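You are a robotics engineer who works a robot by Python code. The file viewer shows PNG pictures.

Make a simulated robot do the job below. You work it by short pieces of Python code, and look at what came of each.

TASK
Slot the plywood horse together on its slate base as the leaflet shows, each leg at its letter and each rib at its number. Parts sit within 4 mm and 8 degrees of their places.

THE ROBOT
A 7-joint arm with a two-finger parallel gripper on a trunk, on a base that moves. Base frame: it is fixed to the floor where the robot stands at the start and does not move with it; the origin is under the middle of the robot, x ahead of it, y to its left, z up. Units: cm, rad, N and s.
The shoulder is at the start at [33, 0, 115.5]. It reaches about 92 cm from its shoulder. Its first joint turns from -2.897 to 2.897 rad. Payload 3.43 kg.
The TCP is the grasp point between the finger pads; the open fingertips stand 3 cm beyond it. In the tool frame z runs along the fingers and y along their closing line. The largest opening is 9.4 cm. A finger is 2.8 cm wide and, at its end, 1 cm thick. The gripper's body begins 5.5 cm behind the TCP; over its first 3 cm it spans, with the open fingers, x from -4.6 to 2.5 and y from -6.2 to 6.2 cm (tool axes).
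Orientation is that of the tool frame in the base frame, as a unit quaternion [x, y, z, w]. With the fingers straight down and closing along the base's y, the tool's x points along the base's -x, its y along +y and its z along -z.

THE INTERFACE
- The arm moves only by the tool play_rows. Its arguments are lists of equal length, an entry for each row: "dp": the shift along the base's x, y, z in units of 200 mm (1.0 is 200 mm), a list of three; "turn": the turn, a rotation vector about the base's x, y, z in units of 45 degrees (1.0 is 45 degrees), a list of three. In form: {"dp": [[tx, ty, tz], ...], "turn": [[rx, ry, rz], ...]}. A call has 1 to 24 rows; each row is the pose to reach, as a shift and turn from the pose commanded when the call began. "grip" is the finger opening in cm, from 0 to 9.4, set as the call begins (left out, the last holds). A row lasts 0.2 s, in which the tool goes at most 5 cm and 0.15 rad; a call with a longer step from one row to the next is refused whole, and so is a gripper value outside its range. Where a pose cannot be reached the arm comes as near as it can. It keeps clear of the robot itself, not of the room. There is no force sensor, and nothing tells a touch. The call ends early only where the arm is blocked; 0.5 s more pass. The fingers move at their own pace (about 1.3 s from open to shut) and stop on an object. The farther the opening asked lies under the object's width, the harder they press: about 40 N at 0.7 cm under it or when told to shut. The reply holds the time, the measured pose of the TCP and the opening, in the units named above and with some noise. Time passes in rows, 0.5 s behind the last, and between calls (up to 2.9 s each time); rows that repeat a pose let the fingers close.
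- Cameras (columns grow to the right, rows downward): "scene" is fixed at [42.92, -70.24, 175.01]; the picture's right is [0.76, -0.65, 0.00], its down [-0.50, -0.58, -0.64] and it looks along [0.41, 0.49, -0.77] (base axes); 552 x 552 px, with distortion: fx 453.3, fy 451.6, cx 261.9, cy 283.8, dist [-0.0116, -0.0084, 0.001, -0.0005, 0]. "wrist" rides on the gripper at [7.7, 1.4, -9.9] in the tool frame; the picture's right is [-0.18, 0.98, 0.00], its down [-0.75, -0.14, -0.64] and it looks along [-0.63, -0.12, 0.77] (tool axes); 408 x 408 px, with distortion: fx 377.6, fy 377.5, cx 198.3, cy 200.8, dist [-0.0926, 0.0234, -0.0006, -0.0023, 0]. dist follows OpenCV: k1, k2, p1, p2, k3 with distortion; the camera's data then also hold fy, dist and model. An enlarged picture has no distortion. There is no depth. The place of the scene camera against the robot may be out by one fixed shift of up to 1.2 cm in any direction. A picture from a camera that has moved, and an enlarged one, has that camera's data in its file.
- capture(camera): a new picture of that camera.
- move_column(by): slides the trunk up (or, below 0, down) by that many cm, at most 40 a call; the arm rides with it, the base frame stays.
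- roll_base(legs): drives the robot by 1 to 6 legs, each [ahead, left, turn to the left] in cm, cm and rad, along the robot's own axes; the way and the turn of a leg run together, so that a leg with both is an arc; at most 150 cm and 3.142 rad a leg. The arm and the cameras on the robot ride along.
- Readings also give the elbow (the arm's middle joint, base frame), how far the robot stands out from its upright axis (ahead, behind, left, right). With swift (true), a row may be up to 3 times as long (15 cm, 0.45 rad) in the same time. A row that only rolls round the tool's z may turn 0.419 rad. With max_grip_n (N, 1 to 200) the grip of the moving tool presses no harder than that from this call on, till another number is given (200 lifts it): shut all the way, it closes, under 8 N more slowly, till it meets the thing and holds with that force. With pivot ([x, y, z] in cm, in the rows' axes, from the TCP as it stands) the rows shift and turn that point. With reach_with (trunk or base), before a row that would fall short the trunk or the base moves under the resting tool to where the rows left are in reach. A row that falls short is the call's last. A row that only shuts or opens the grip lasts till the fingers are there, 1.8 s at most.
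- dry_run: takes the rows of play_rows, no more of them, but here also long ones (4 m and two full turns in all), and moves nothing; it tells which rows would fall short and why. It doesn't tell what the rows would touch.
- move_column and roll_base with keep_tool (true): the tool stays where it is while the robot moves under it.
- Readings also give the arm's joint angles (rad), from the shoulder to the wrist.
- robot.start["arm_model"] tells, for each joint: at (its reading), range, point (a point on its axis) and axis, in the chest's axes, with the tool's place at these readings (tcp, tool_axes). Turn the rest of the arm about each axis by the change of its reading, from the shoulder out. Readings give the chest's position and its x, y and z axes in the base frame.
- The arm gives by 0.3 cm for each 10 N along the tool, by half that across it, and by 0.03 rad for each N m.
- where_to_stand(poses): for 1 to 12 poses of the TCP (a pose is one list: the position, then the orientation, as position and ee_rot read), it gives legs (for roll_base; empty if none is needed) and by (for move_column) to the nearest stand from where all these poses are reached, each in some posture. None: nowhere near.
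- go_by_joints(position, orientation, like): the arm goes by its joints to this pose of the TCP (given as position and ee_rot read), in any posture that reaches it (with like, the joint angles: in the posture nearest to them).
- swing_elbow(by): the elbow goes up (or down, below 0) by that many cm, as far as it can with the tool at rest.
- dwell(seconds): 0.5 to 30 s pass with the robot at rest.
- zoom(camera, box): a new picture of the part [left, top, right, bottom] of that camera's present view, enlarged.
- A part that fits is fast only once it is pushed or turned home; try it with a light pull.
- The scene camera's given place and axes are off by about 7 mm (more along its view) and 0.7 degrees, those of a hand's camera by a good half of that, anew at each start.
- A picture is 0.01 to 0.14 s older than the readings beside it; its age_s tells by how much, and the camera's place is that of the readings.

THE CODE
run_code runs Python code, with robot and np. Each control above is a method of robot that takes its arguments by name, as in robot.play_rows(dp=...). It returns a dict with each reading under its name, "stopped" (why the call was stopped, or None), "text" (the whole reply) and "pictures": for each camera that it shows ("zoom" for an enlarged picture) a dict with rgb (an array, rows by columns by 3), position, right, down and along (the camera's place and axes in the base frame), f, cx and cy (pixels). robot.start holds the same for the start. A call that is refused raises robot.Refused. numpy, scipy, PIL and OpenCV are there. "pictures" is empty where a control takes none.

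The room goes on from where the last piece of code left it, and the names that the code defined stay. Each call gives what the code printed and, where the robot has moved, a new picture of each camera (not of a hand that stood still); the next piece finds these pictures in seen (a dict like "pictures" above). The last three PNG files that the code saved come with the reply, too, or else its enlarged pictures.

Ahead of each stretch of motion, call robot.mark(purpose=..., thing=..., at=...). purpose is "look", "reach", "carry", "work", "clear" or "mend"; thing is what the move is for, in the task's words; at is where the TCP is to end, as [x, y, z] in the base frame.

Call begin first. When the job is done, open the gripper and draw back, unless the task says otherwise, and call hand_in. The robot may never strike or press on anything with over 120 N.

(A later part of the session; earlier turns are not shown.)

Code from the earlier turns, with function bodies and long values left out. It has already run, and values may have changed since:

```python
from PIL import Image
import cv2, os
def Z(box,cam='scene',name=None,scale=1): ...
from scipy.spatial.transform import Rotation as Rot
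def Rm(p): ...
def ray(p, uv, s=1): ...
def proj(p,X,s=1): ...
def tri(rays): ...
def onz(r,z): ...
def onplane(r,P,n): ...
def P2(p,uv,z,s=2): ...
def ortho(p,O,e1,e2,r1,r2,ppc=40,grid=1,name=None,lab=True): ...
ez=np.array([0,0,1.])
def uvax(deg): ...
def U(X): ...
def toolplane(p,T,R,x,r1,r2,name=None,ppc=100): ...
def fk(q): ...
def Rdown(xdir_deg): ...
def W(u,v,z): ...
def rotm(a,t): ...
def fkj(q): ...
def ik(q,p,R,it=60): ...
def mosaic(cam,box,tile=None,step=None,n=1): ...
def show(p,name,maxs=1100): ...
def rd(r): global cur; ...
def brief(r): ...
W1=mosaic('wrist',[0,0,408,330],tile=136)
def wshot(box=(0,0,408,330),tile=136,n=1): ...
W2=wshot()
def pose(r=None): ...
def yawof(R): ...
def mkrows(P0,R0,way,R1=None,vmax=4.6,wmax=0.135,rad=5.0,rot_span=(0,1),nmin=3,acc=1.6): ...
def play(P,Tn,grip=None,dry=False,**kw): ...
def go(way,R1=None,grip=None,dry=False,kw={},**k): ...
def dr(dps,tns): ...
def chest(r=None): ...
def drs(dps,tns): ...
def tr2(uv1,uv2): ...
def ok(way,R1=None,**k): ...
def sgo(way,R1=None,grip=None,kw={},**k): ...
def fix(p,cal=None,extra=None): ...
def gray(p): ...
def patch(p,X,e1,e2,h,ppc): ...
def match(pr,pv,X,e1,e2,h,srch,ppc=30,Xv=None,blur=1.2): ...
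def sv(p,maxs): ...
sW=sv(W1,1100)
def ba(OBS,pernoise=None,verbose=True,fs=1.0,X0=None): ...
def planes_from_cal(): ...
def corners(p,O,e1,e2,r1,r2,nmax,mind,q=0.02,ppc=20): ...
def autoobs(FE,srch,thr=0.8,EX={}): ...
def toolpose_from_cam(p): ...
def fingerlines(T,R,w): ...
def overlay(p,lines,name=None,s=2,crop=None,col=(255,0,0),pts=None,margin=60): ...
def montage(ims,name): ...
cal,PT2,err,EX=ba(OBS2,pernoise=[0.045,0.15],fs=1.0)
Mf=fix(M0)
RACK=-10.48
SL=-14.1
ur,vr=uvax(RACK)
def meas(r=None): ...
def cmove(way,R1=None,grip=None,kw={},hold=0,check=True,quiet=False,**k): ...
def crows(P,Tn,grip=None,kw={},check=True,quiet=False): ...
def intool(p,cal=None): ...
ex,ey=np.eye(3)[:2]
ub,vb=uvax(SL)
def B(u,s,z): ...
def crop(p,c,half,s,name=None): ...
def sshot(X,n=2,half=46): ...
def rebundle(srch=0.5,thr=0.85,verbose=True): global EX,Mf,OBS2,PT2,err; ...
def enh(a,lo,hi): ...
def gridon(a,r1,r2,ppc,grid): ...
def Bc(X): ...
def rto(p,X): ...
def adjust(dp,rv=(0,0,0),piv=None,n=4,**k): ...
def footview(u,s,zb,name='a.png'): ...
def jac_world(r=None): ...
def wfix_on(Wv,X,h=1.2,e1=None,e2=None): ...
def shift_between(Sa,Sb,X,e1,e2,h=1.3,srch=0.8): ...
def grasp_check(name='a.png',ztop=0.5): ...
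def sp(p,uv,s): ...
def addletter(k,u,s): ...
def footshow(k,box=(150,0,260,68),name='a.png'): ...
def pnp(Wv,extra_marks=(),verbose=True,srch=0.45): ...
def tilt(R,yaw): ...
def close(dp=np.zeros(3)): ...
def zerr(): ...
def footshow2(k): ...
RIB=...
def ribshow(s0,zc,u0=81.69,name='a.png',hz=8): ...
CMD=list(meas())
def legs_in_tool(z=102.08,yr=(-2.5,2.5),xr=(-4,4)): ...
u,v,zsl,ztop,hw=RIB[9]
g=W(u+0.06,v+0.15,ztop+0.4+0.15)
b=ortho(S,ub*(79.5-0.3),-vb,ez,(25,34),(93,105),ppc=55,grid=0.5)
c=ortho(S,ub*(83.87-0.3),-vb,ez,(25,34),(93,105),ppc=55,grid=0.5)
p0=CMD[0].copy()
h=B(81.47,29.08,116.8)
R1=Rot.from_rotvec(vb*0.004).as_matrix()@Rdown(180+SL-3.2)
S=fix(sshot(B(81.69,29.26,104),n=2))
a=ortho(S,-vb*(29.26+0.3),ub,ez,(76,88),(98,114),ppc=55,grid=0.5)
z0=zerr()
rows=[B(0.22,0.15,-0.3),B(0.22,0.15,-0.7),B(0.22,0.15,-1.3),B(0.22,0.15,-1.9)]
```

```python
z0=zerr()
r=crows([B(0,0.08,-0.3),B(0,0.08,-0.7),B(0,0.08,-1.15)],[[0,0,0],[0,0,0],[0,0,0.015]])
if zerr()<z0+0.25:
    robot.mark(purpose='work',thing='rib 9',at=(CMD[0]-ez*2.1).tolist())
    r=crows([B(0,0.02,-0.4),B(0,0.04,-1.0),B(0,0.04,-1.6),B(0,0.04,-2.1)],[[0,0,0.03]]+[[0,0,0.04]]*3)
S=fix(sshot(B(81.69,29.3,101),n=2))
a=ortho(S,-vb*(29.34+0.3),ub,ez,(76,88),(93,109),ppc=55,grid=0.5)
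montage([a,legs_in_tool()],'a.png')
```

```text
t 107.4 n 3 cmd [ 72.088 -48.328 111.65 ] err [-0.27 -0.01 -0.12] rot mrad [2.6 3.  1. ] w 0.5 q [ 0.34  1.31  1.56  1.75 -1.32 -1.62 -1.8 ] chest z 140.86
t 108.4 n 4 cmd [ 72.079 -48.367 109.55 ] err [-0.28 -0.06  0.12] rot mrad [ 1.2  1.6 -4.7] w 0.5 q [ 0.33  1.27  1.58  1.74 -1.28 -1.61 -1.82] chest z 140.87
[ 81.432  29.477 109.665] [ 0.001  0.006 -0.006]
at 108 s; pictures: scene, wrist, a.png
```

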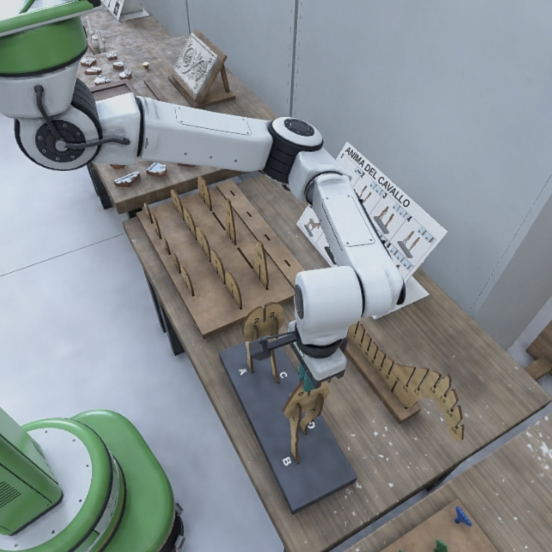

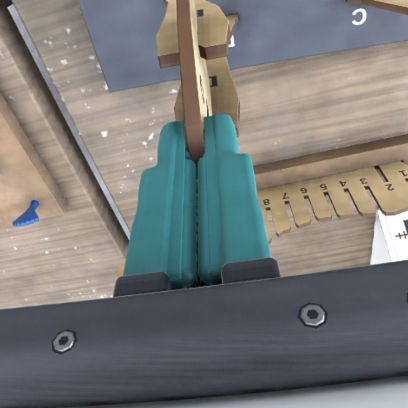

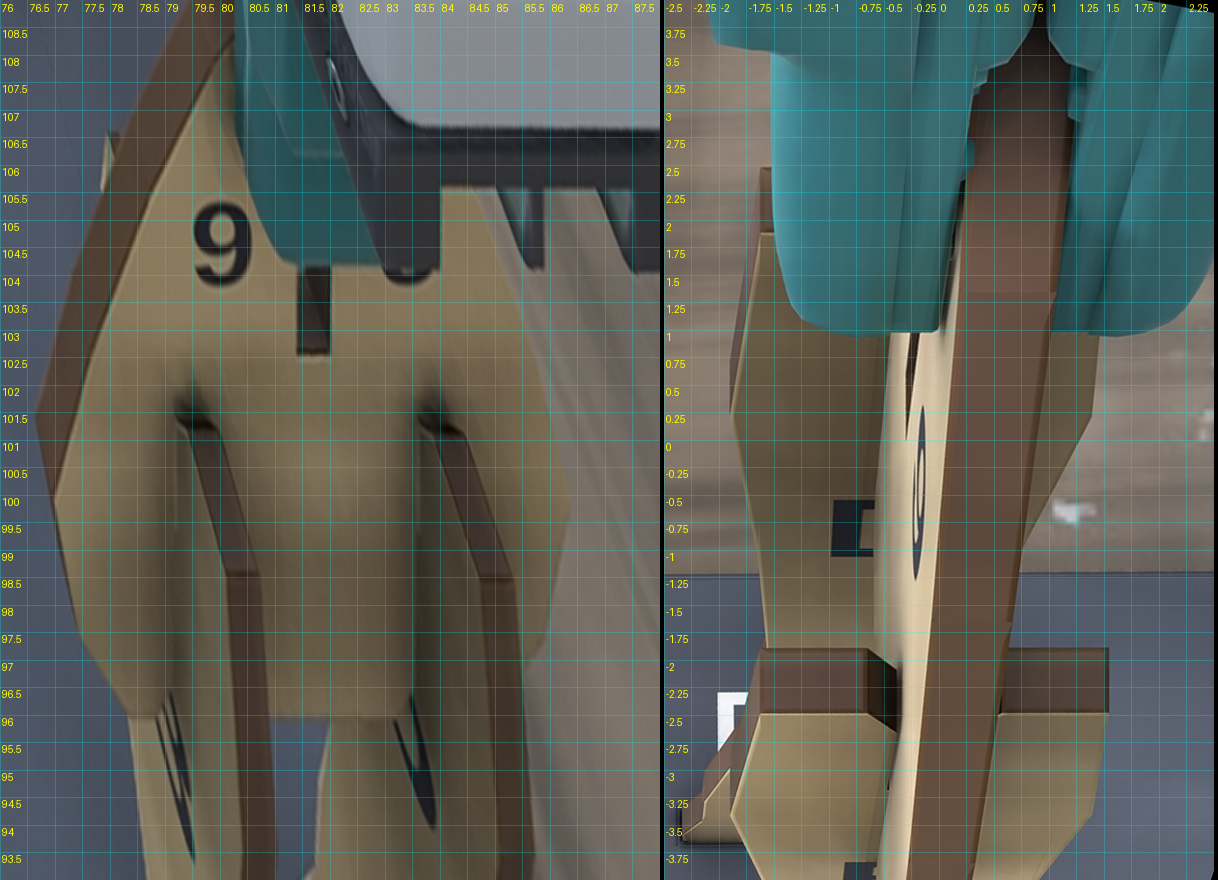

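```python
robot.mark(purpose='clear',thing='rib 9',at=(CMD[0]+ez*5).tolist())
r=crows(np.zeros((1,3)),np.zeros((1,3)),grip=2.8)
g=W(105.87,-27.65+0.15,86.1+0.4+0.15); p0=CMD[0].copy()
robot.mark(purpose='reach',thing='spine',at=g.tolist())
r=cmove([p0+ez*7,W(97,-26,114),g+ez*18,g],Rdown(90+RACK),rad=[3,6,7],rot_span=(0.08,0.6))
Wv,a=grasp_check(ztop=0.4)
S2=fix(sshot(B(81.69,11.15,103),n=2)); S9=fix(sshot(B(81.69,29.3,103),n=2))
b=ortho(S2,-vb*(11.15+0.3),ub,ez,(76.5,87),(95,111),ppc=50,grid=0.5)
c=ortho(S9,-vb*(29.34+0.3),ub,ez,(76.5,87),(95,111),ppc=50,grid=0.5)
montage([a,b,c],'a.png')
```

```text
t 109.4 n 1 cmd [ 72.079 -48.367 109.55 ] err [-0.22  0.06 -0.11] rot mrad [ 1.   0.6 -5. ] w 2.81 q [ 0.33  1.27  1.58  1.74 -1.28 -1.61 -1.82] chest z 140.86
t 115.3 n 25 cmd [ 99.102 -46.298  86.65 ] err [ 0.1  -0.04  0.01] rot mrad [3.9 2.8 0.5] w 2.81 q [ 0.32  1.07  1.66  0.66 -1.31 -1.13  0.69] chest z 140.36
at 115 s; pictures: scene, wrist, a.png
```

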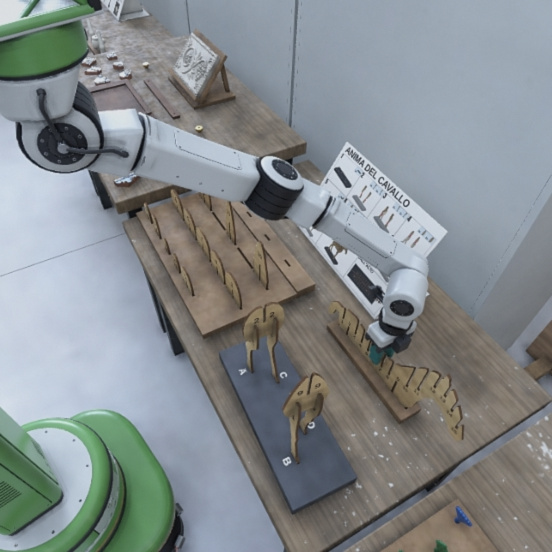

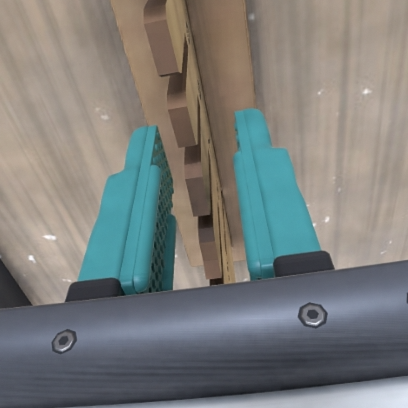

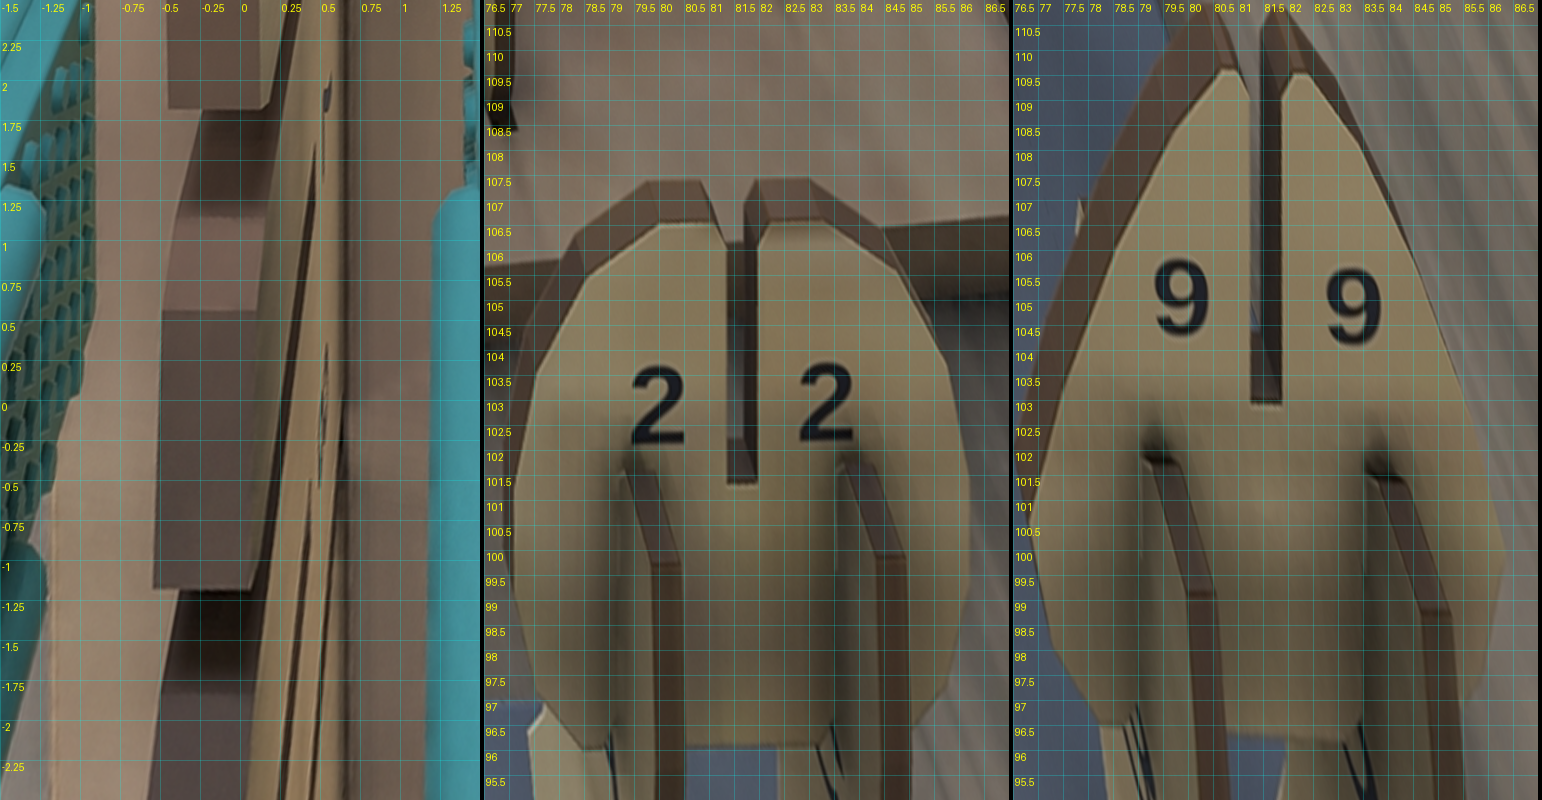

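```python
close(-ur*0.27)
Wg=wshot(box=(110,0,290,200),tile=100)
p0=CMD[0].copy(); h=B(81.64-0.12,22.8-0.3-0.12,120.5)
R1=Rot.from_rotvec(ub*0.002).as_matrix()@Rdown(90+SL)
robot.mark(purpose='carry',thing='spine',at=h.tolist())
r=cmove([p0+ez*30,B(92,22.3,124.3),h+ez*3.8,h],R1,rot_span=(0.2,0.8),rad=[12,5,2.5],vmax=4.0,acc=1.0)
S=fix(mosaic('scene',[235,270,345,450]))
ortho(S,ub*(81.64-0.3),-vb,ez,(1,49),(100,135),ppc=30,name='a.png'); show(S,'b.png')
```

```text
t 116.4 n 5 cmd [ 98.836 -46.249  86.65 ] err [ 0.03  0.01 -0.11] rot mrad [ 3.8  3.4 -0.7] w 0.94 q [ 0.31  1.06  1.67  0.68 -1.3  -1.13  0.67] chest z 140.36
Traceback (most recent call last):
  File "code84", line 2, in <module>
    close(-ur*0.27)
    ~~~~~^^^^^^^^^^
  File "code63", line 4, in close
    assert 0.35<r['width']<0.68, r['width']
           ^^^^^^^^^^^^^^^^^^^^
AssertionError: 0.94
at 116 s; pictures: scene, wrist
```

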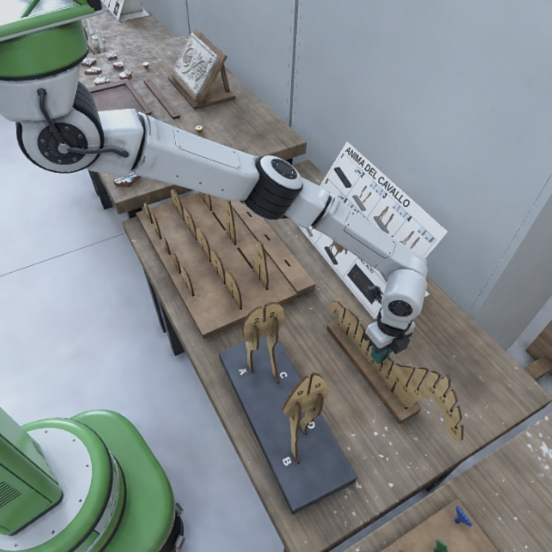

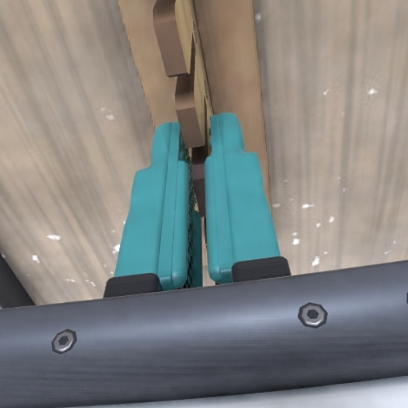

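```python
Wg=wshot(box=(130,60,266,290),tile=136); show(Wg,'a.png')
r=robot.capture(camera='wrist'); print(r['text'], r.get('taken'))
```

```text
taken
at 116 s; pictures: a.png
```

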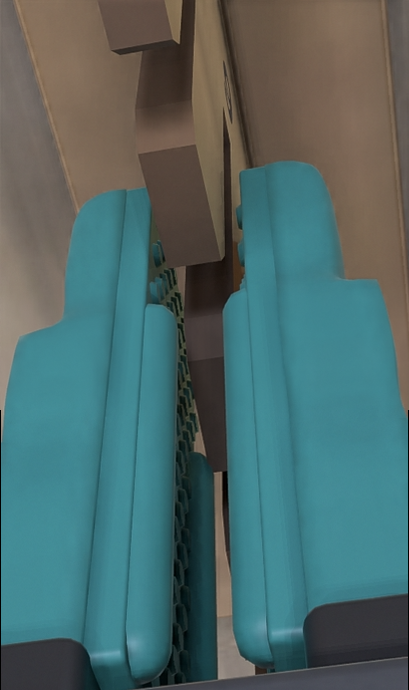

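```python
robot.mark(purpose='mend',thing='spine',at=(CMD[0]+ez*0.4).tolist())
r=crows([np.zeros(3),np.zeros(3),ez*0.2,ez*0.4],np.zeros((4,3)),grip=1.6)
r=crows(np.zeros((1,3)),np.zeros((1,3)),grip=0)
Wg=wshot(box=(130,0,266,230),tile=136); q=intool(Wg)
montage([Wg['rgb'],ortho(q,np.array([0,0.33,0]),-ex,-ez,(-7,3),(-10,1),ppc=68,grid=0.5)],'a.png')
```

```text
t 118.1 n 4 cmd [ 98.836 -46.249  87.05 ] err [-0.07 -0.   -0.12] rot mrad [ 3.9  5.2 -0.9] w 1.55 q [ 0.3   1.07  1.67  0.7  -1.3  -1.14  0.66] chest z 140.36
t 118.9 n 1 cmd [ 98.836 -46.249  87.05 ] err [ 0.02 -0.03  0.08] rot mrad [ 1.7 -1.  -1.7] w 0.54 q [ 0.3   1.07  1.67  0.7  -1.3  -1.14  0.66] chest z 140.36
at 119 s; pictures: scene, wrist, a.png
```

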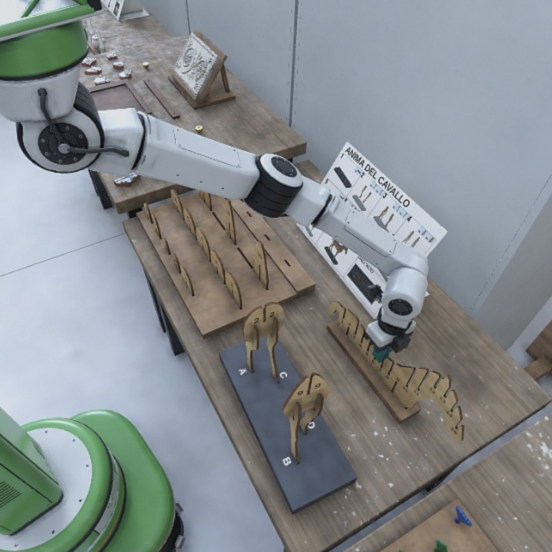

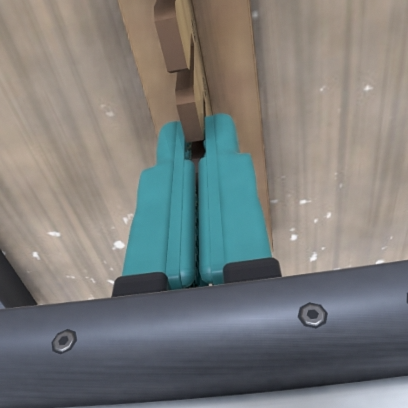

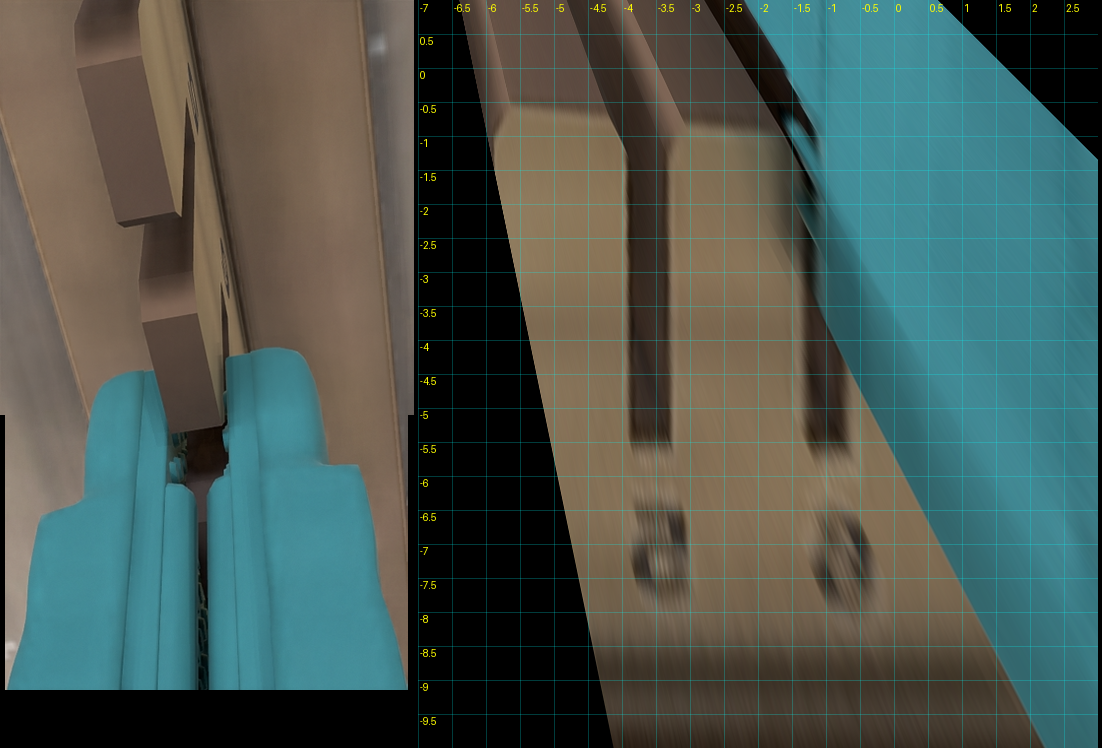

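```python
p0=CMD[0].copy(); h=B(81.64-0.15,22.54-0.12,120.75)
R1=Rot.from_rotvec(ub*0.002).as_matrix()@Rdown(90+SL)
robot.mark(purpose='carry',thing='spine',at=h.tolist())
r=cmove([p0+ez*30,B(92,22.4,124.5),h+ez*3.8,h],R1,rot_span=(0.2,0.8),rad=[12,5,2.5],vmax=4.0,acc=1.0)
S=fix(mosaic('scene',[235,270,345,450]))
ortho(S,ub*(81.64-0.3),-vb,ez,(1,49),(100,135),ppc=30,name='a.png'); show(S,'b.png')
Wg=wshot(box=(130,0,266,230),tile=136); q=intool(Wg)
montage([Wg['rgb'],ortho(q,np.array([0,0.33,0]),-ex,-ez,(-7,3),(-13,1),ppc=60,grid=0.5)],'c.png')
```

```text
t 123.2 n 19 cmd [ 73.573 -41.597 120.75 ] err [-0.28 -0.13 -0.1 ] rot mrad [3.6 2.  0.7] w 0.54 q [ 0.18  1.52  1.52  1.98 -1.54 -1.64 -0.34] chest z 140.87
at 123 s; pictures: scene, wrist, a.png, b.png, c.png
```

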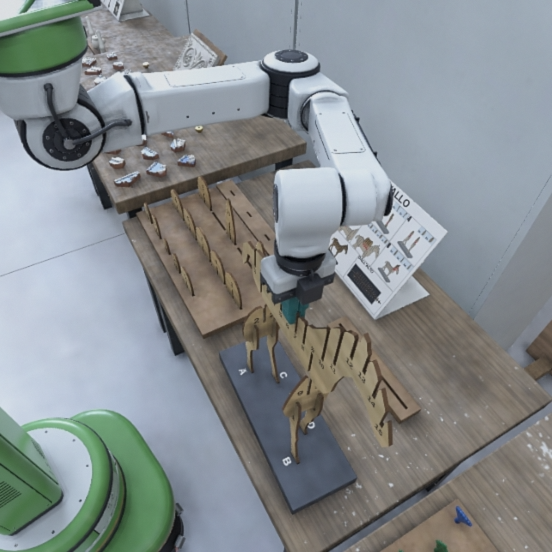

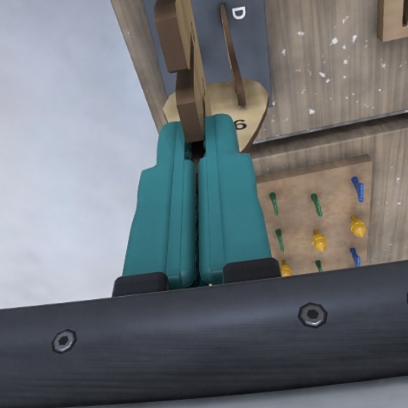

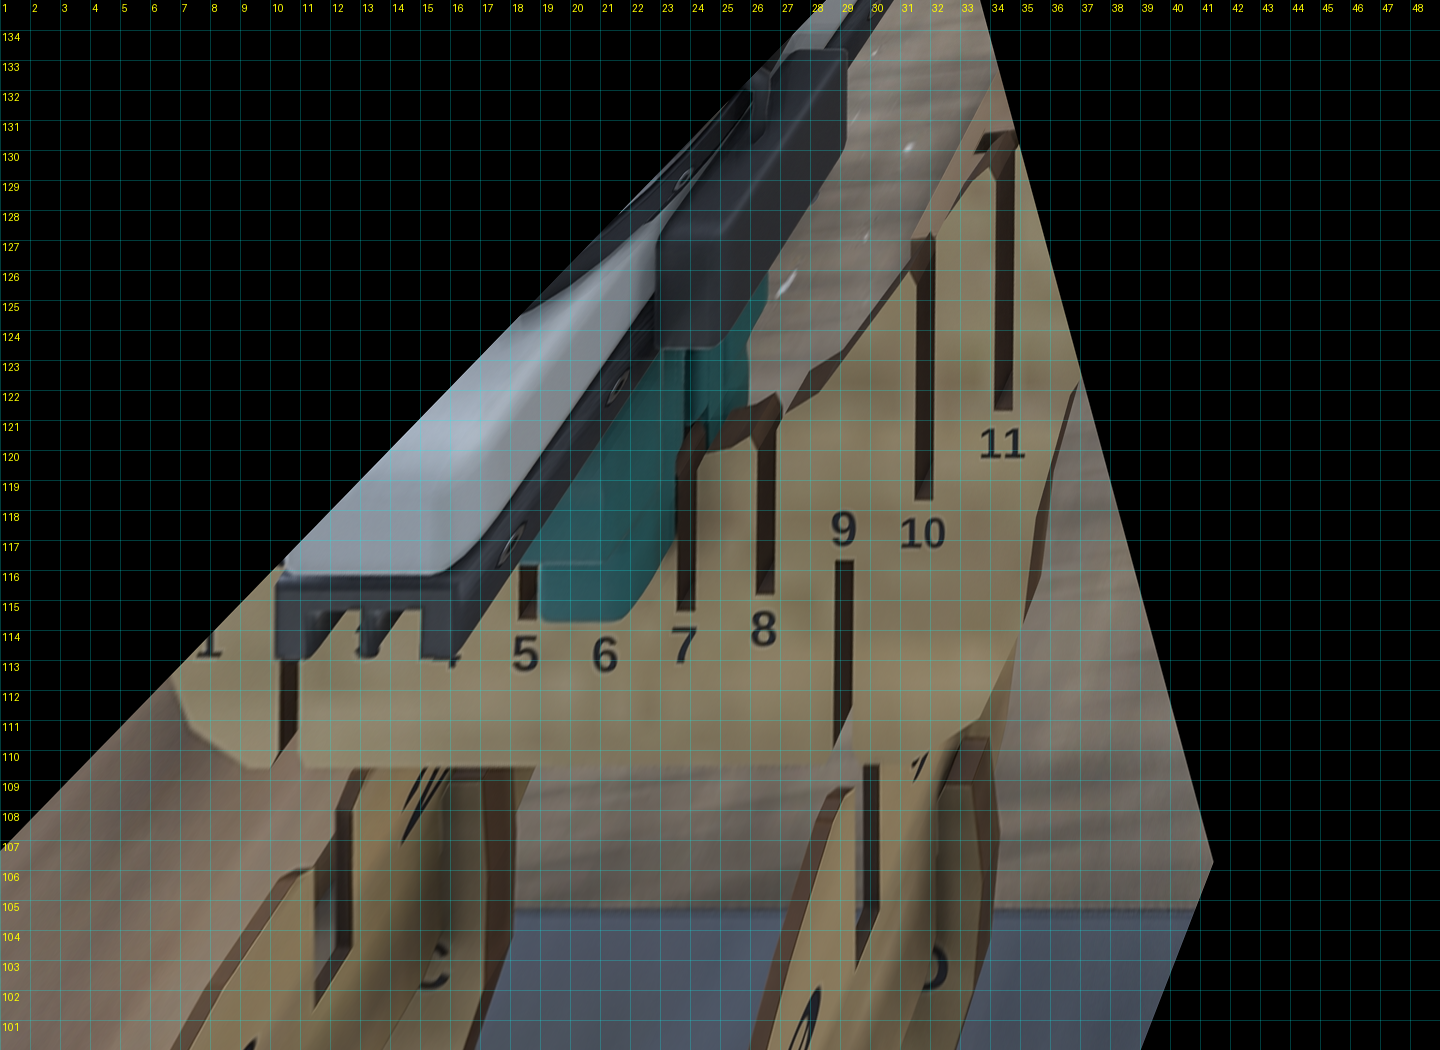

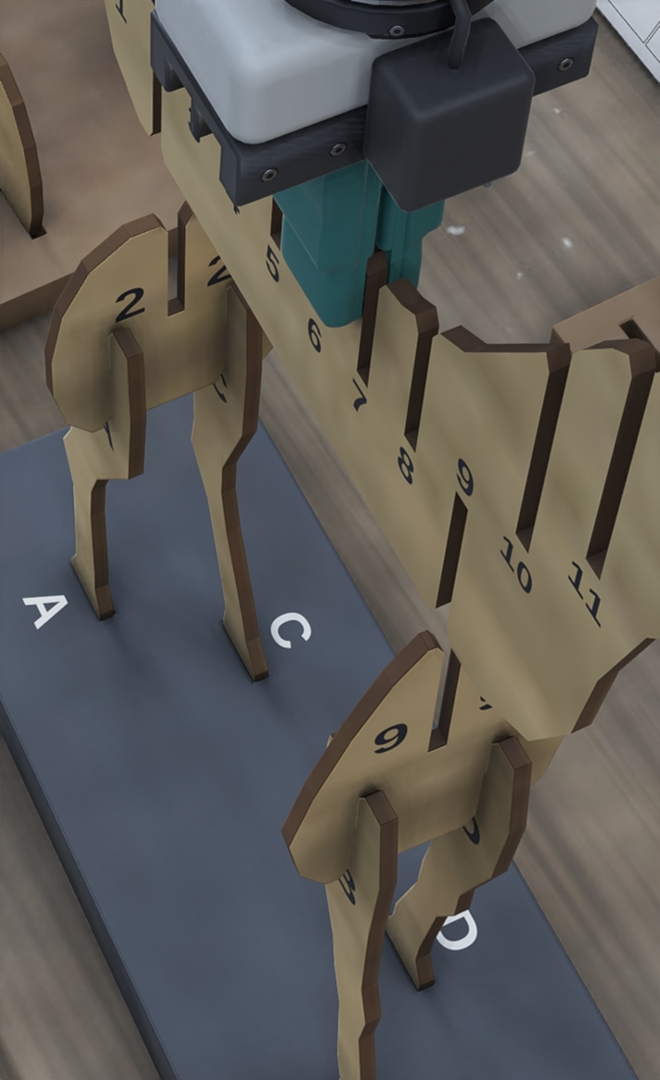

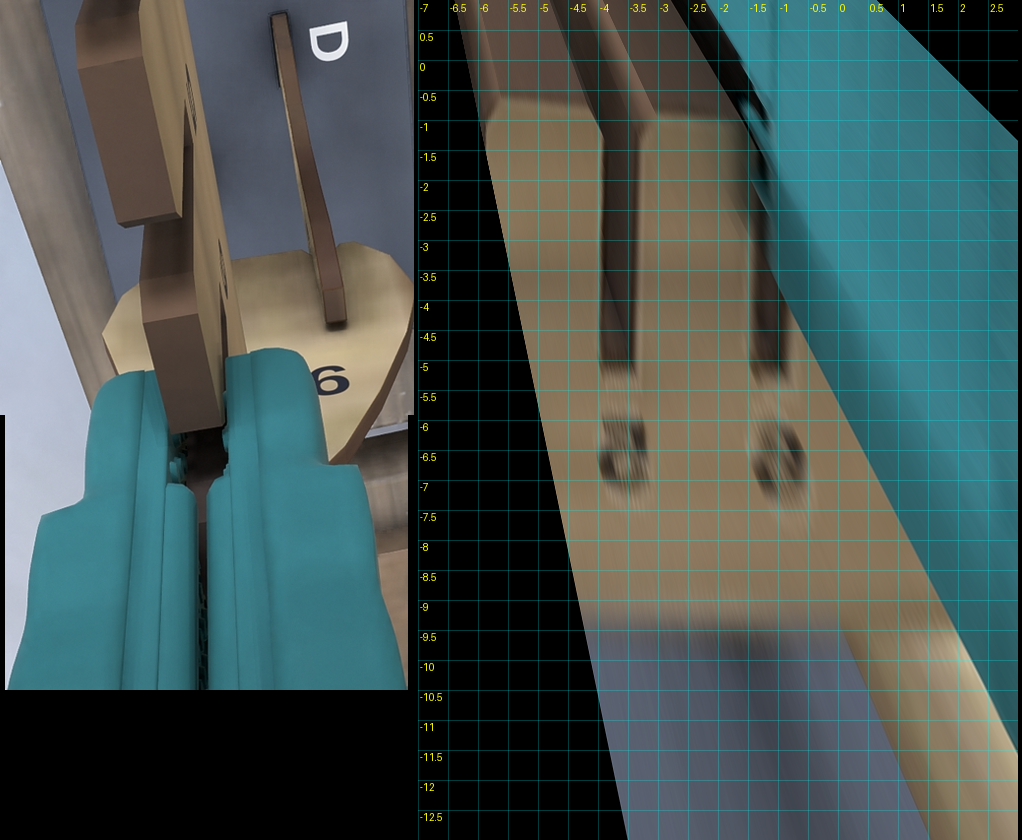

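```python
Tm,Rm_=meas(); print(Bc(Tm),tilt(Rm_,90+SL))
q=intool(Wg)
a=ortho(q,np.array([0,0,Tm[2]+0.05-102.08]),ey,ex,(-1,4),(-9,-2),ppc=110,grid=0.25)
b=ortho(q,np.array([-6.45,0,0]),ey,-ez,(-6,6),(-26,-12),ppc=55,grid=0.5)
montage([a,b],'a.png')
```

```text
[ 81.252  22.613 120.652] [0.005 0.003 0.001]
at 123 s; pictures: a.png
```

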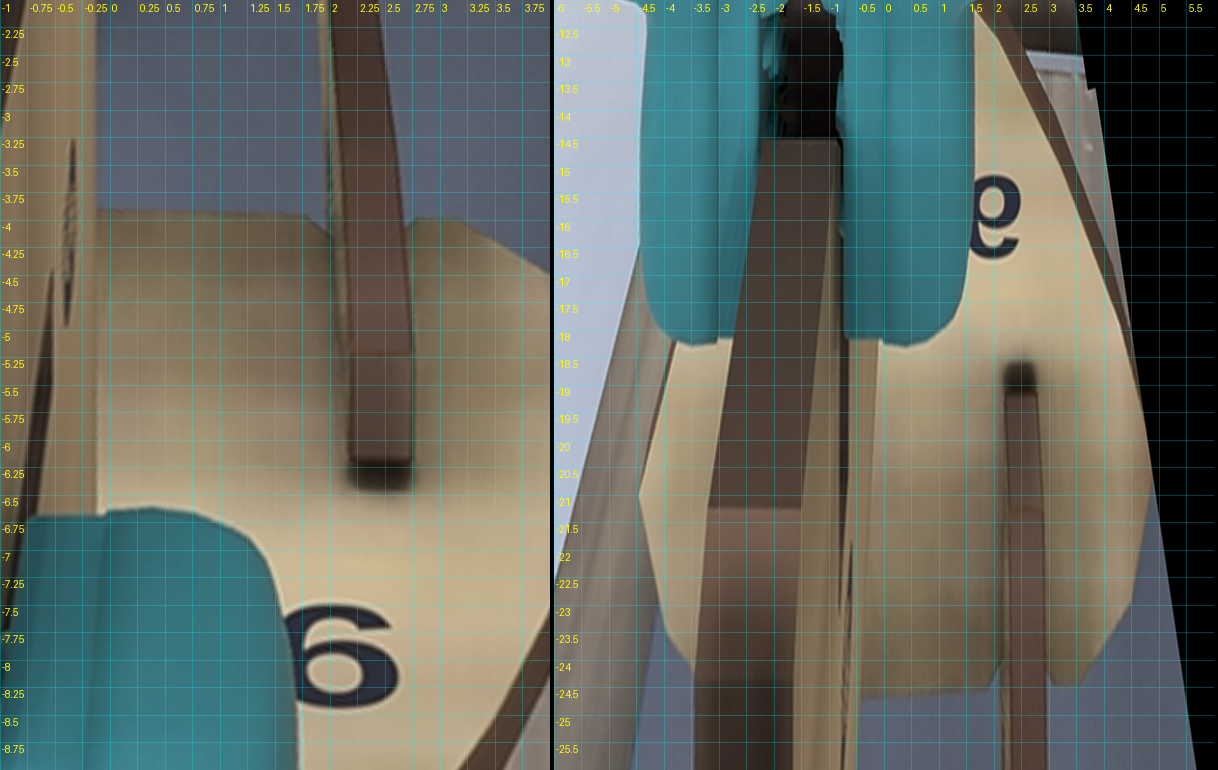

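```python
robot.mark(purpose='carry',thing='spine',at=(CMD[0]-ez*14).tolist())
z0=zerr()
c=B(0.22,0.06,0)
r=crows([c-ez*0.25,c-ez*0.6,c-ez*1.2,c-ez*1.9],[[0,0,-0.005]]*4)
if zerr()<z0+0.25: r=adjust(-ez*2.7,n=3)
if zerr()<z0+0.25: r=adjust(-ez*2.2,n=2)
S=fix(mosaic('scene',[235,280,327,420]))
ortho(S,ub*(81.64-0.3),-vb,ez,(4,38),(98,120),ppc=45,name='a.png');
```

```text
t 124.4 n 4 cmd [ 73.772 -41.709 118.85 ] err [-0.12 -0.1  -0.03] rot mrad [ 3.7  2.  -3.7] w 0.54 q [ 0.18  1.5   1.56  1.97 -1.51 -1.61 -0.32] chest z 140.95
t 125.5 n 3 cmd [ 73.772 -41.709 116.15 ] err [-0.16 -0.08 -0.16] rot mrad [ 5.   1.4 -3.7] w 0.54 q [ 0.17  1.45  1.6   1.96 -1.45 -1.59 -0.32] chest z 140.95
t 126.2 n 2 cmd [ 73.772 -41.709 113.95 ] err [-0.08 -0.   -0.08] rot mrad [ 5.   2.1 -4. ] w 0.54 q [ 0.17  1.42  1.64  1.96 -1.41 -1.57 -0.31] chest z 140.95
at 126 s; pictures: scene, wrist, a.png
```

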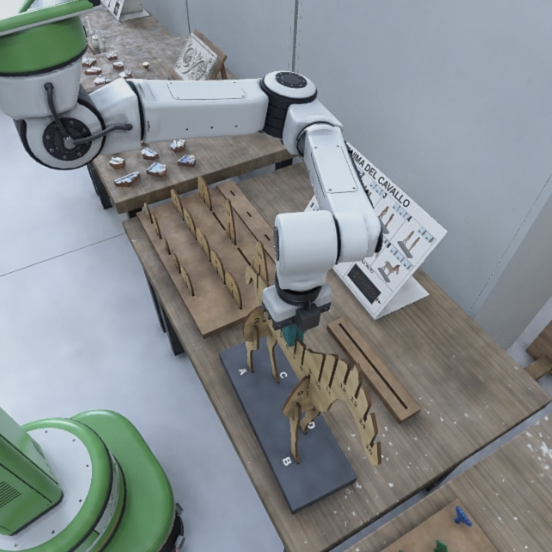

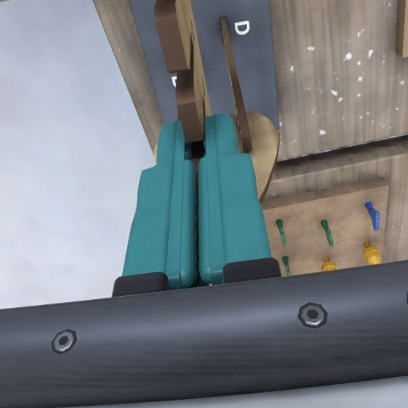

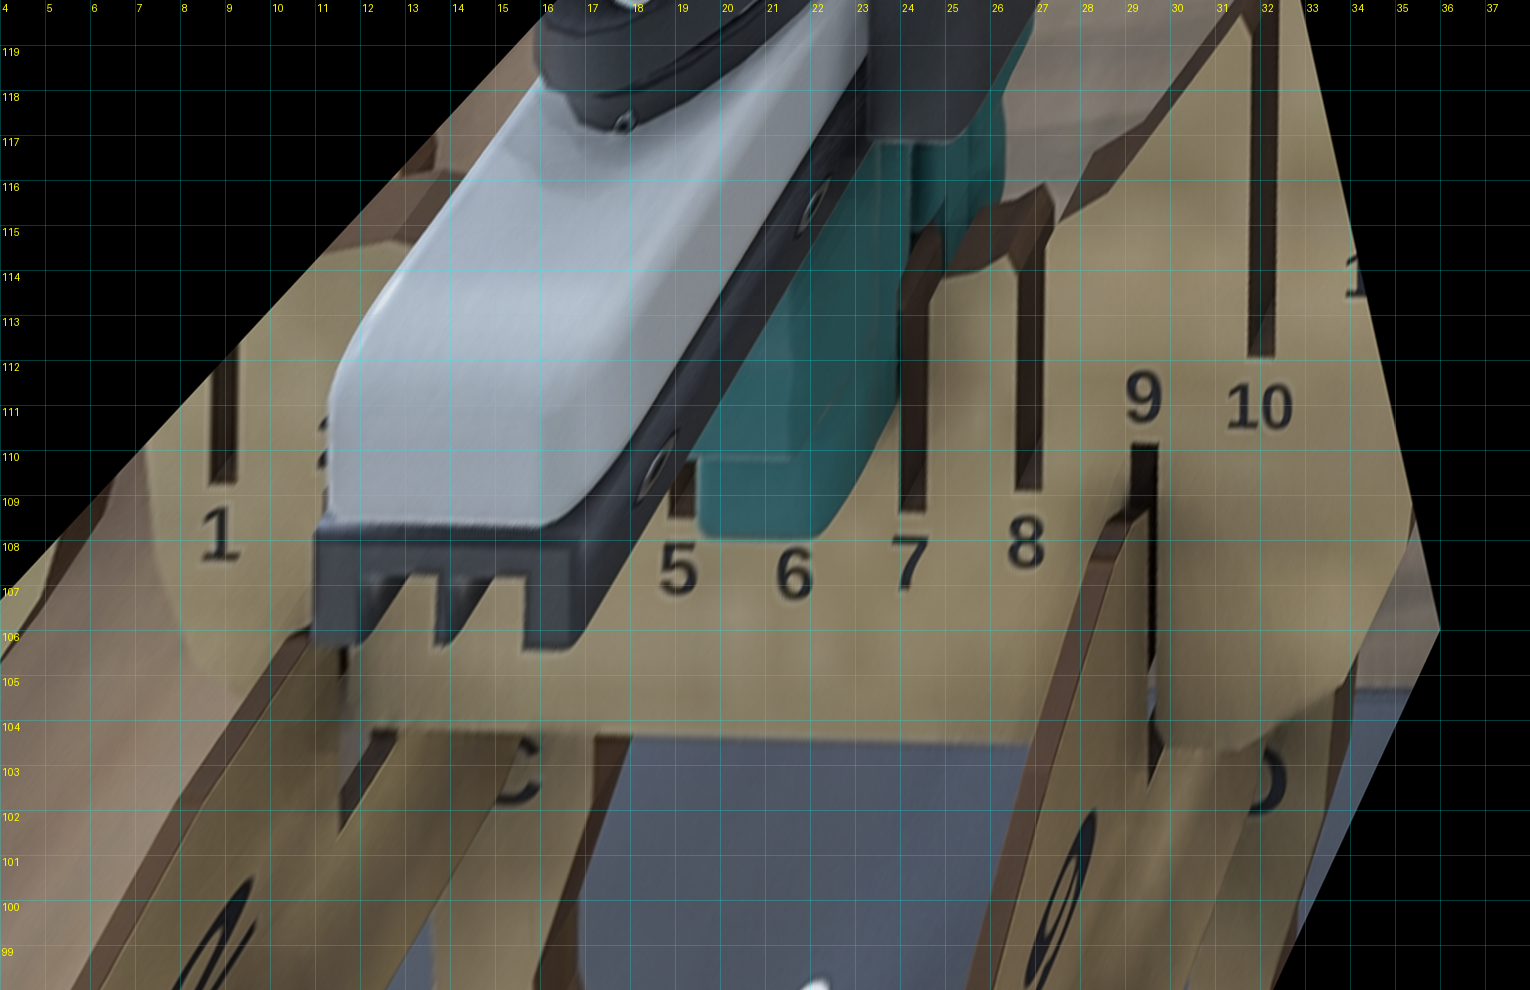

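```python
z0=zerr()
c=B(-0.14,0.0,0)
r=crows([c-ez*0.15,c-ez*0.6,c-ez*1.2,c-ez*1.7],[[0,0,0.007]]*4)
if zerr()<z0+0.25: r=adjust(-ez*1.5,n=3)
if zerr()<z0+0.25:
    robot.mark(purpose='work',thing='spine',at=(CMD[0]-ez*4.15).tolist())
    r=adjust(-ez*4.15,n=4)
S=fix(mosaic('scene',[235,290,327,430]))
ortho(S,ub*(81.64-0.3),-vb,ez,(4,38),(92,114),ppc=45,name='a.png');
```

```text
t 127.4 n 4 cmd [ 73.636 -41.674 112.25 ] err [ 0.   -0.18 -0.12] rot mrad [ 7.   1.1 -2.1] w 0.54 q [ 0.17  1.41  1.67  1.95 -1.39 -1.54 -0.32] chest z 140.86
t 128.5 n 3 cmd [ 73.636 -41.674 110.75 ] err [-0.11 -0.05 -0.14] rot mrad [ 7.   0.3 -2.9] w 0.54 q [ 0.17  1.38  1.7   1.94 -1.36 -1.53 -0.31] chest z 140.86
t 129.6 n 4 cmd [ 73.636 -41.674 106.6  ] err [-0.05 -0.09 -0.07] rot mrad [ 8.1 -0.7 -1.7] w 0.54 q [ 0.17  1.33  1.76  1.9  -1.29 -1.48 -0.3 ] chest z 140.84
at 130 s; pictures: scene, wrist, a.png
```

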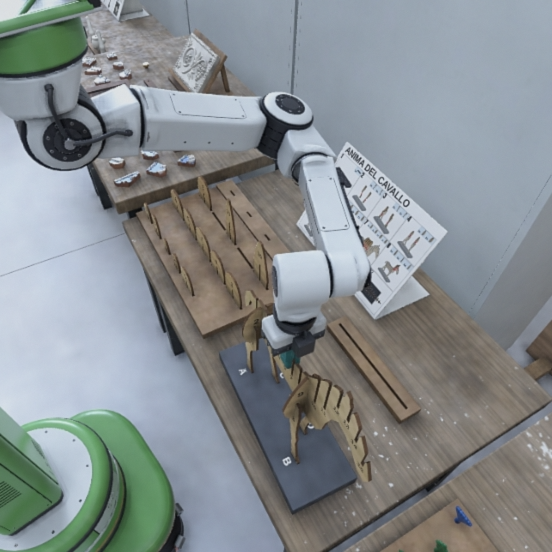

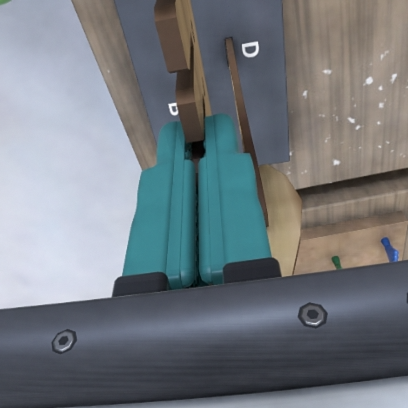

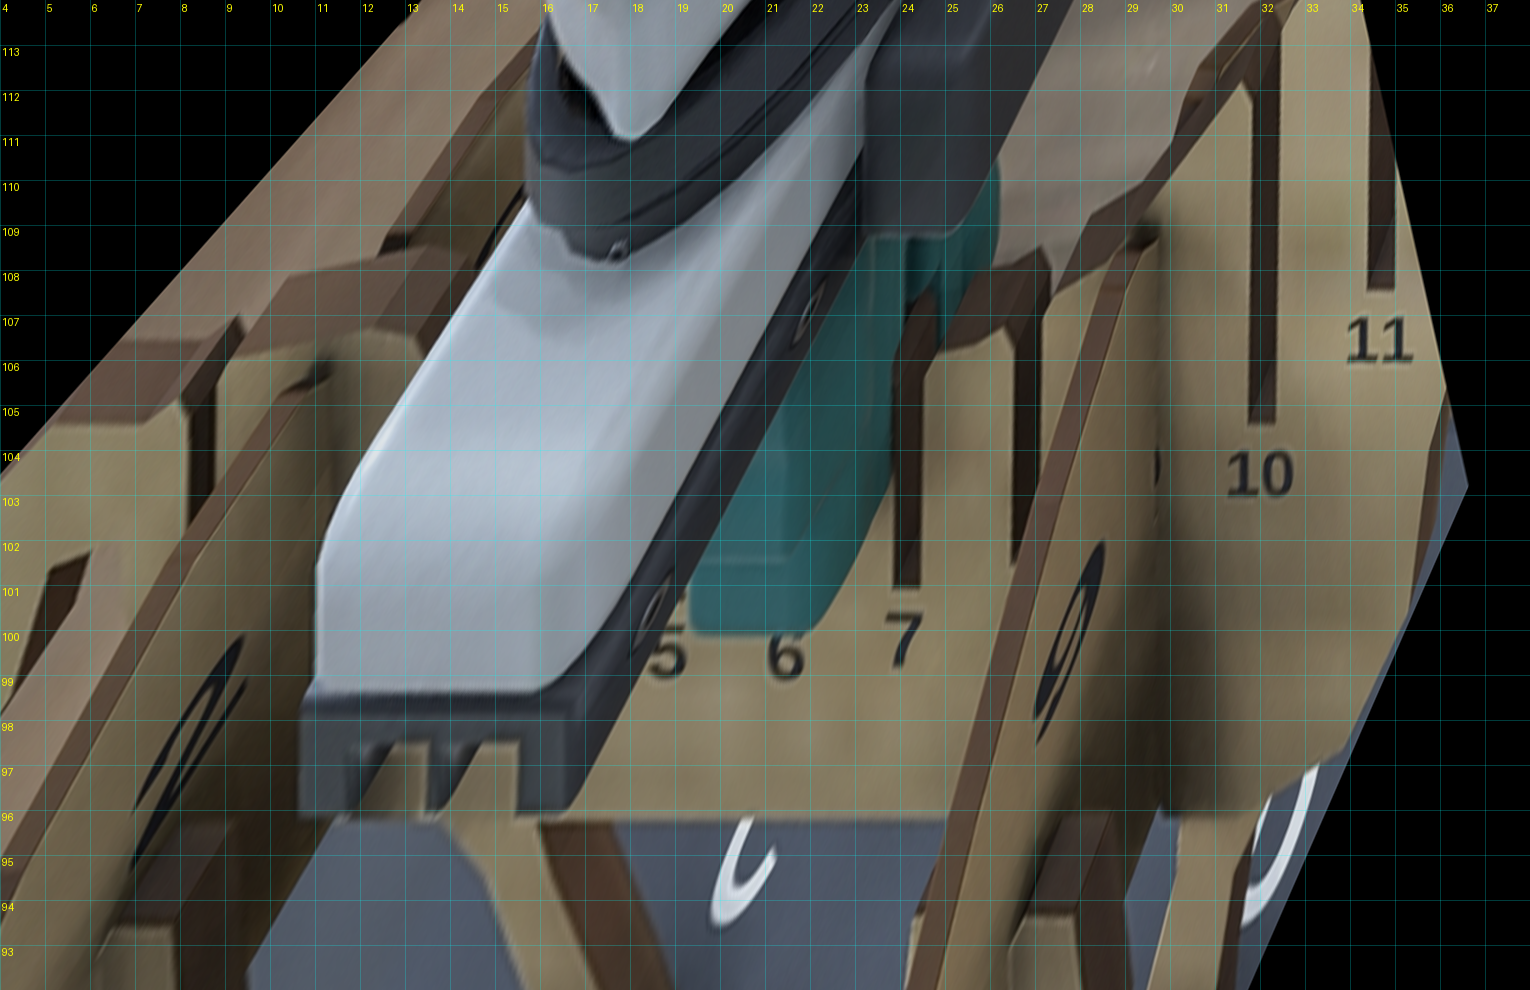

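```python
Sa=fix(sshot(B(81.34,32,104),n=2))
r=adjust(-ez*0.35,n=2)
Sb=fix(sshot(B(81.34,32,104),n=2)); print(shift_between(Sa,Sb,B(81.34,32,103.5),vb,ez))
Image.fromarray(np.zeros((4,4,3),np.uint8)).save('a.png')
```

```text
t 130.3 n 2 cmd [ 73.636 -41.674 106.25 ] err [ 0.04 -0.14  0.15] rot mrad [ 1.5  0.5 -1.7] w 0.54 q [ 0.17  1.33  1.77  1.9  -1.28 -1.47 -0.29] chest z 140.85
(array([0.   , 0.093, 0.071]), 0.996)
at 130 s; pictures: scene, wrist
```

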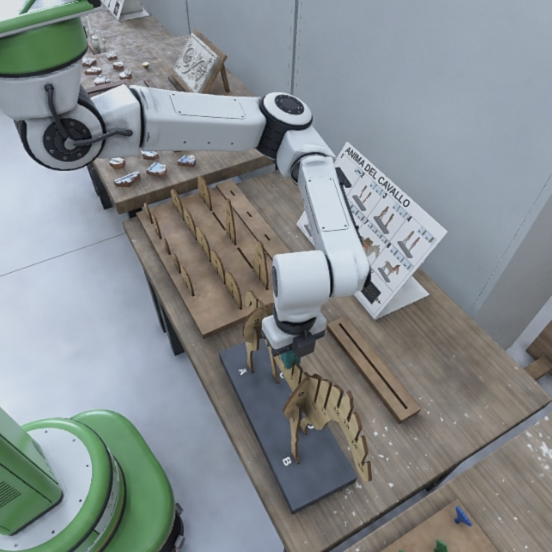

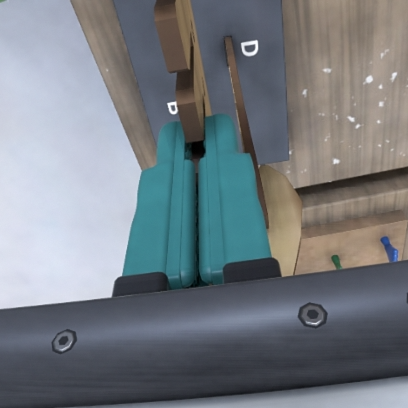

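```python
W1f=fix(W1,extra=EX[1]); W2f=fix(W2,extra=EX[2])
# a speck and the top edge of the neighbouring table, from two wrist views
X,e=tri([sp(W1f,(833,391),sW),sp(W2f,(781,281),sW)]); print('speck',np.round(U(X),1),X[2].round(1),e)
for uv in [(870,20),(800,400),(745,700)]: print(np.round(U(onz(sp(W1f,uv,sW),X[2])),1))
X,e=tri([sp(W1f,(1001,348),sW),sp(W2f,(905,247),sW)]); print('shard',np.round(U(X),1),X[2].round(1),e)
X,e=tri([sp(W1f,(1045,100),sW),sp(W2f,(941,28),sW)]); print('shard',np.round(U(X),1),X[2].round(1),e)
```

```text
speck [90.5 60.4] 81.4 [0.003863607599553142, 0.0038636075995609176]
[73.4 58.5]
[91.  58.8]
[114.5  59.2]
shard [87.2 66.8] 83.7 [0.35038986059226856, 0.3503898605922617]
shard [76.5 66.4] 81.7 [0.01564849064431491, 0.0156484906443104]
at 130 s; pictures: none, as the robot has not moved
```

```python
SPB={1:81.65,3:81.57,4:81.27,5:81.13,6:81.1,7:81.4,8:81.93,10:85.0,11:87.93,12:93.62,13:94.33,14:92.7,15:89.83}
MOUTH={1:86.5,3:87.0,4:86.3,5:85.95,6:85.95,7:86.4,8:87.9,10:94.3,11:97.1,12:98.3,13:98.3,14:96.7,15:93.6}
LIFT=19.5; PITCH=2.603; OFFX=2.0; RBOT=76.6
SPINE=dict(u0=81.66,du=0.0,s1=8.55)
def slot_us(k): 
    s=SPINE['s1']+PITCH*(k-1); return SPINE['u0']+SPINE['du']*(s-25),s
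def spine_measure(verbose=True,marks=None):
    S=fix(mosaic('scene',[240,290,375,490]))
    ref=dict(Mf); res=[]
    feats=[(1,79.9),(2,82.6),(3,80.3),(4,80.0),(5,80.0),(6,80.0),(7,80.3),(8,80.8),(9,83.9),(10,84.1),(11,87.0),(12,92.7),(13,93.4),(14,91.8),(15,88.9),(-0.3,83.8),(-1,81.5)]
    for k,z in feats:
        sg=13.33+2.605*(k-1); s=SPINE['s1']+PITCH*(k-1)
        t,_=patch(Mf,W(105.55,-sg,z),-vr,ez,1.15,25); X=B(81.36,s,z+LIFT); im,ins=patch(S,X,-vb,ez,1.15+1.2,25)
        if not ins.all(): continue
        c=cv2.matchTemplate(cv2.GaussianBlur(im,(0,0),2),cv2.GaussianBlur(t,(0,0),2),cv2.TM_CCOEFF_NORMED); j,i=np.unravel_index(c.argmax(),c.shape); n=(c.shape[0]-1)/2
        if c.max()<0.85 or min(i,j)<1 or max(i,j)>c.shape[0]-2: continue
        di=0.5*(c[j,i+1]-c[j,i-1])/(2*c[j,i]-c[j,i+1]-c[j,i-1]); dj=0.5*(c[j+1,i]-c[j-1,i])/(2*c[j,i]-c[j+1,i]-c[j-1,i])
        Y=X-vb*(i+di-n)/25+ez*(j+dj-n)/25; P=Bc(onz(rto(S,Y),z+LIFT)); res.append((k,s,P[0]+0.3,P[1]-PITCH*(k-1),c.max()))
    res=np.array(res)
    if verbose: print(res.round(2).T)
    A=np.c_[np.ones(len(res)),res[:,1]-25]; w=np.ones(len(res))
    for _ in range(5):
        co=np.linalg.lstsq(A*w[:,None],res[:,2]*w,rcond=None)[0]; w=1/np.sqrt(1+((res[:,2]-A@co)/0.03)**2)
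    SPINE.update(u0=co[0],du=co[1],s1=float(np.median(res[:,3])) if len(res) else SPINE['s1']); print('spine',{k:round(float(v),3) for k,v in SPINE.items()},len(res))
    return S
def centre_check(ztop=0.5,xc=OFFX):
    Wv=wshot(box=(130,40,266,176),tile=136); q=intool(Wv)
    im=ortho(q,np.array([0,0,ztop]),ey,ex,(-1.2,1.2),(xc-0.35,xc+0.35),ppc=100,grid=0).astype(np.float32)
    g=np.abs(cv2.Sobel(cv2.GaussianBlur(im,(0,0),1.5),cv2.CV_32F,1,0).mean(0)).sum(1)
    sc_=np.array([np.sqrt(g[i]*g[i+57:i+62].max()) for i in range(50,130)]); i=50+sc_.argmax(); yc=(i+0.5+29.5)/100-1.2
    return yc-0.04,ortho(q,np.array([0,0,ztop]),ey,ex,(-1.2,1.2),(0,4),ppc=110,grid=0.5)
def reach_rib(k,via,grip=2.8,R=None,g=None):
    u,v,zsl,ztop,hw=RIB[k]
    if g is None: g=W(u+0.05,v-OFFX+0.16,ztop+0.5+0.15)
    robot.mark(purpose='reach',thing='rib %d'%k,at=g.tolist())
    return cmove(via+[g+ez*11,g],Rdown(90+RACK) if R is None else R,grip=grip,rad=[6]*len(via)+[6],rot_span=(0.08,0.75),vmax=4.6,acc=1.5)
def release(thing,up=4.5,grip=1.2):
    robot.mark(purpose='clear',thing=thing,at=(CMD[0]+ez*up).tolist())
    f=[0,0,0,0,0.12,0.4,0.75,1]
    return crows([ez*up*x for x in f],np.zeros((len(f),3)),grip=grip)
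release('spine',up=5.5,grip=2.8)
p0=CMD[0].copy()
r=reach_rib(1,[B(81.5,10,113),W(80,5,109)])
yc,a=centre_check(); print('y off',yc)
S=spine_measure()
b=ortho(S,ub*81.36,-vb,ez,(1,49),(94,121),ppc=26)
montage([a,b],'a.png')
```

```text
t 132.8 n 8 cmd [ 73.636 -41.674 111.75 ] err [-0.1  -0.06 -0.02] rot mrad [ 0.5 -0.1 -2.7] w 2.77 q [ 0.17  1.41  1.68  1.95 -1.39 -1.54 -0.32] chest z 140.41
t 136.5 n 16 cmd [77.473  2.205 86.1  ] err [-0.07 -0.04 -0.05] rot mrad [-1.1 -0.7 -1.5] w 2.77 q [-1.29  1.29  2.49  2.03 -0.78 -0.98  0.61] chest z 140.4
y off 0.05000000000000008
[[ 4.    5.    6.    7.   10.   11.   12.   13.   14.   15.  ]
 [16.36 18.96 21.56 24.17 31.98 34.58 37.18 39.79 42.39 44.99]
 [81.67 81.67 81.67 81.67 81.67 81.66 81.66 81.66 81.65 81.65]
 [ 8.38  8.39  8.4   8.4   8.39  8.39  8.4   8.39  8.38  8.38]
 [ 0.86  0.94  0.95  0.95  0.93  0.99  1.    0.99  0.99  0.99]]
spine {'u0': 81.666, 'du': -0.001, 's1': 8.393} 10
at 137 s; pictures: scene, wrist, a.png
```

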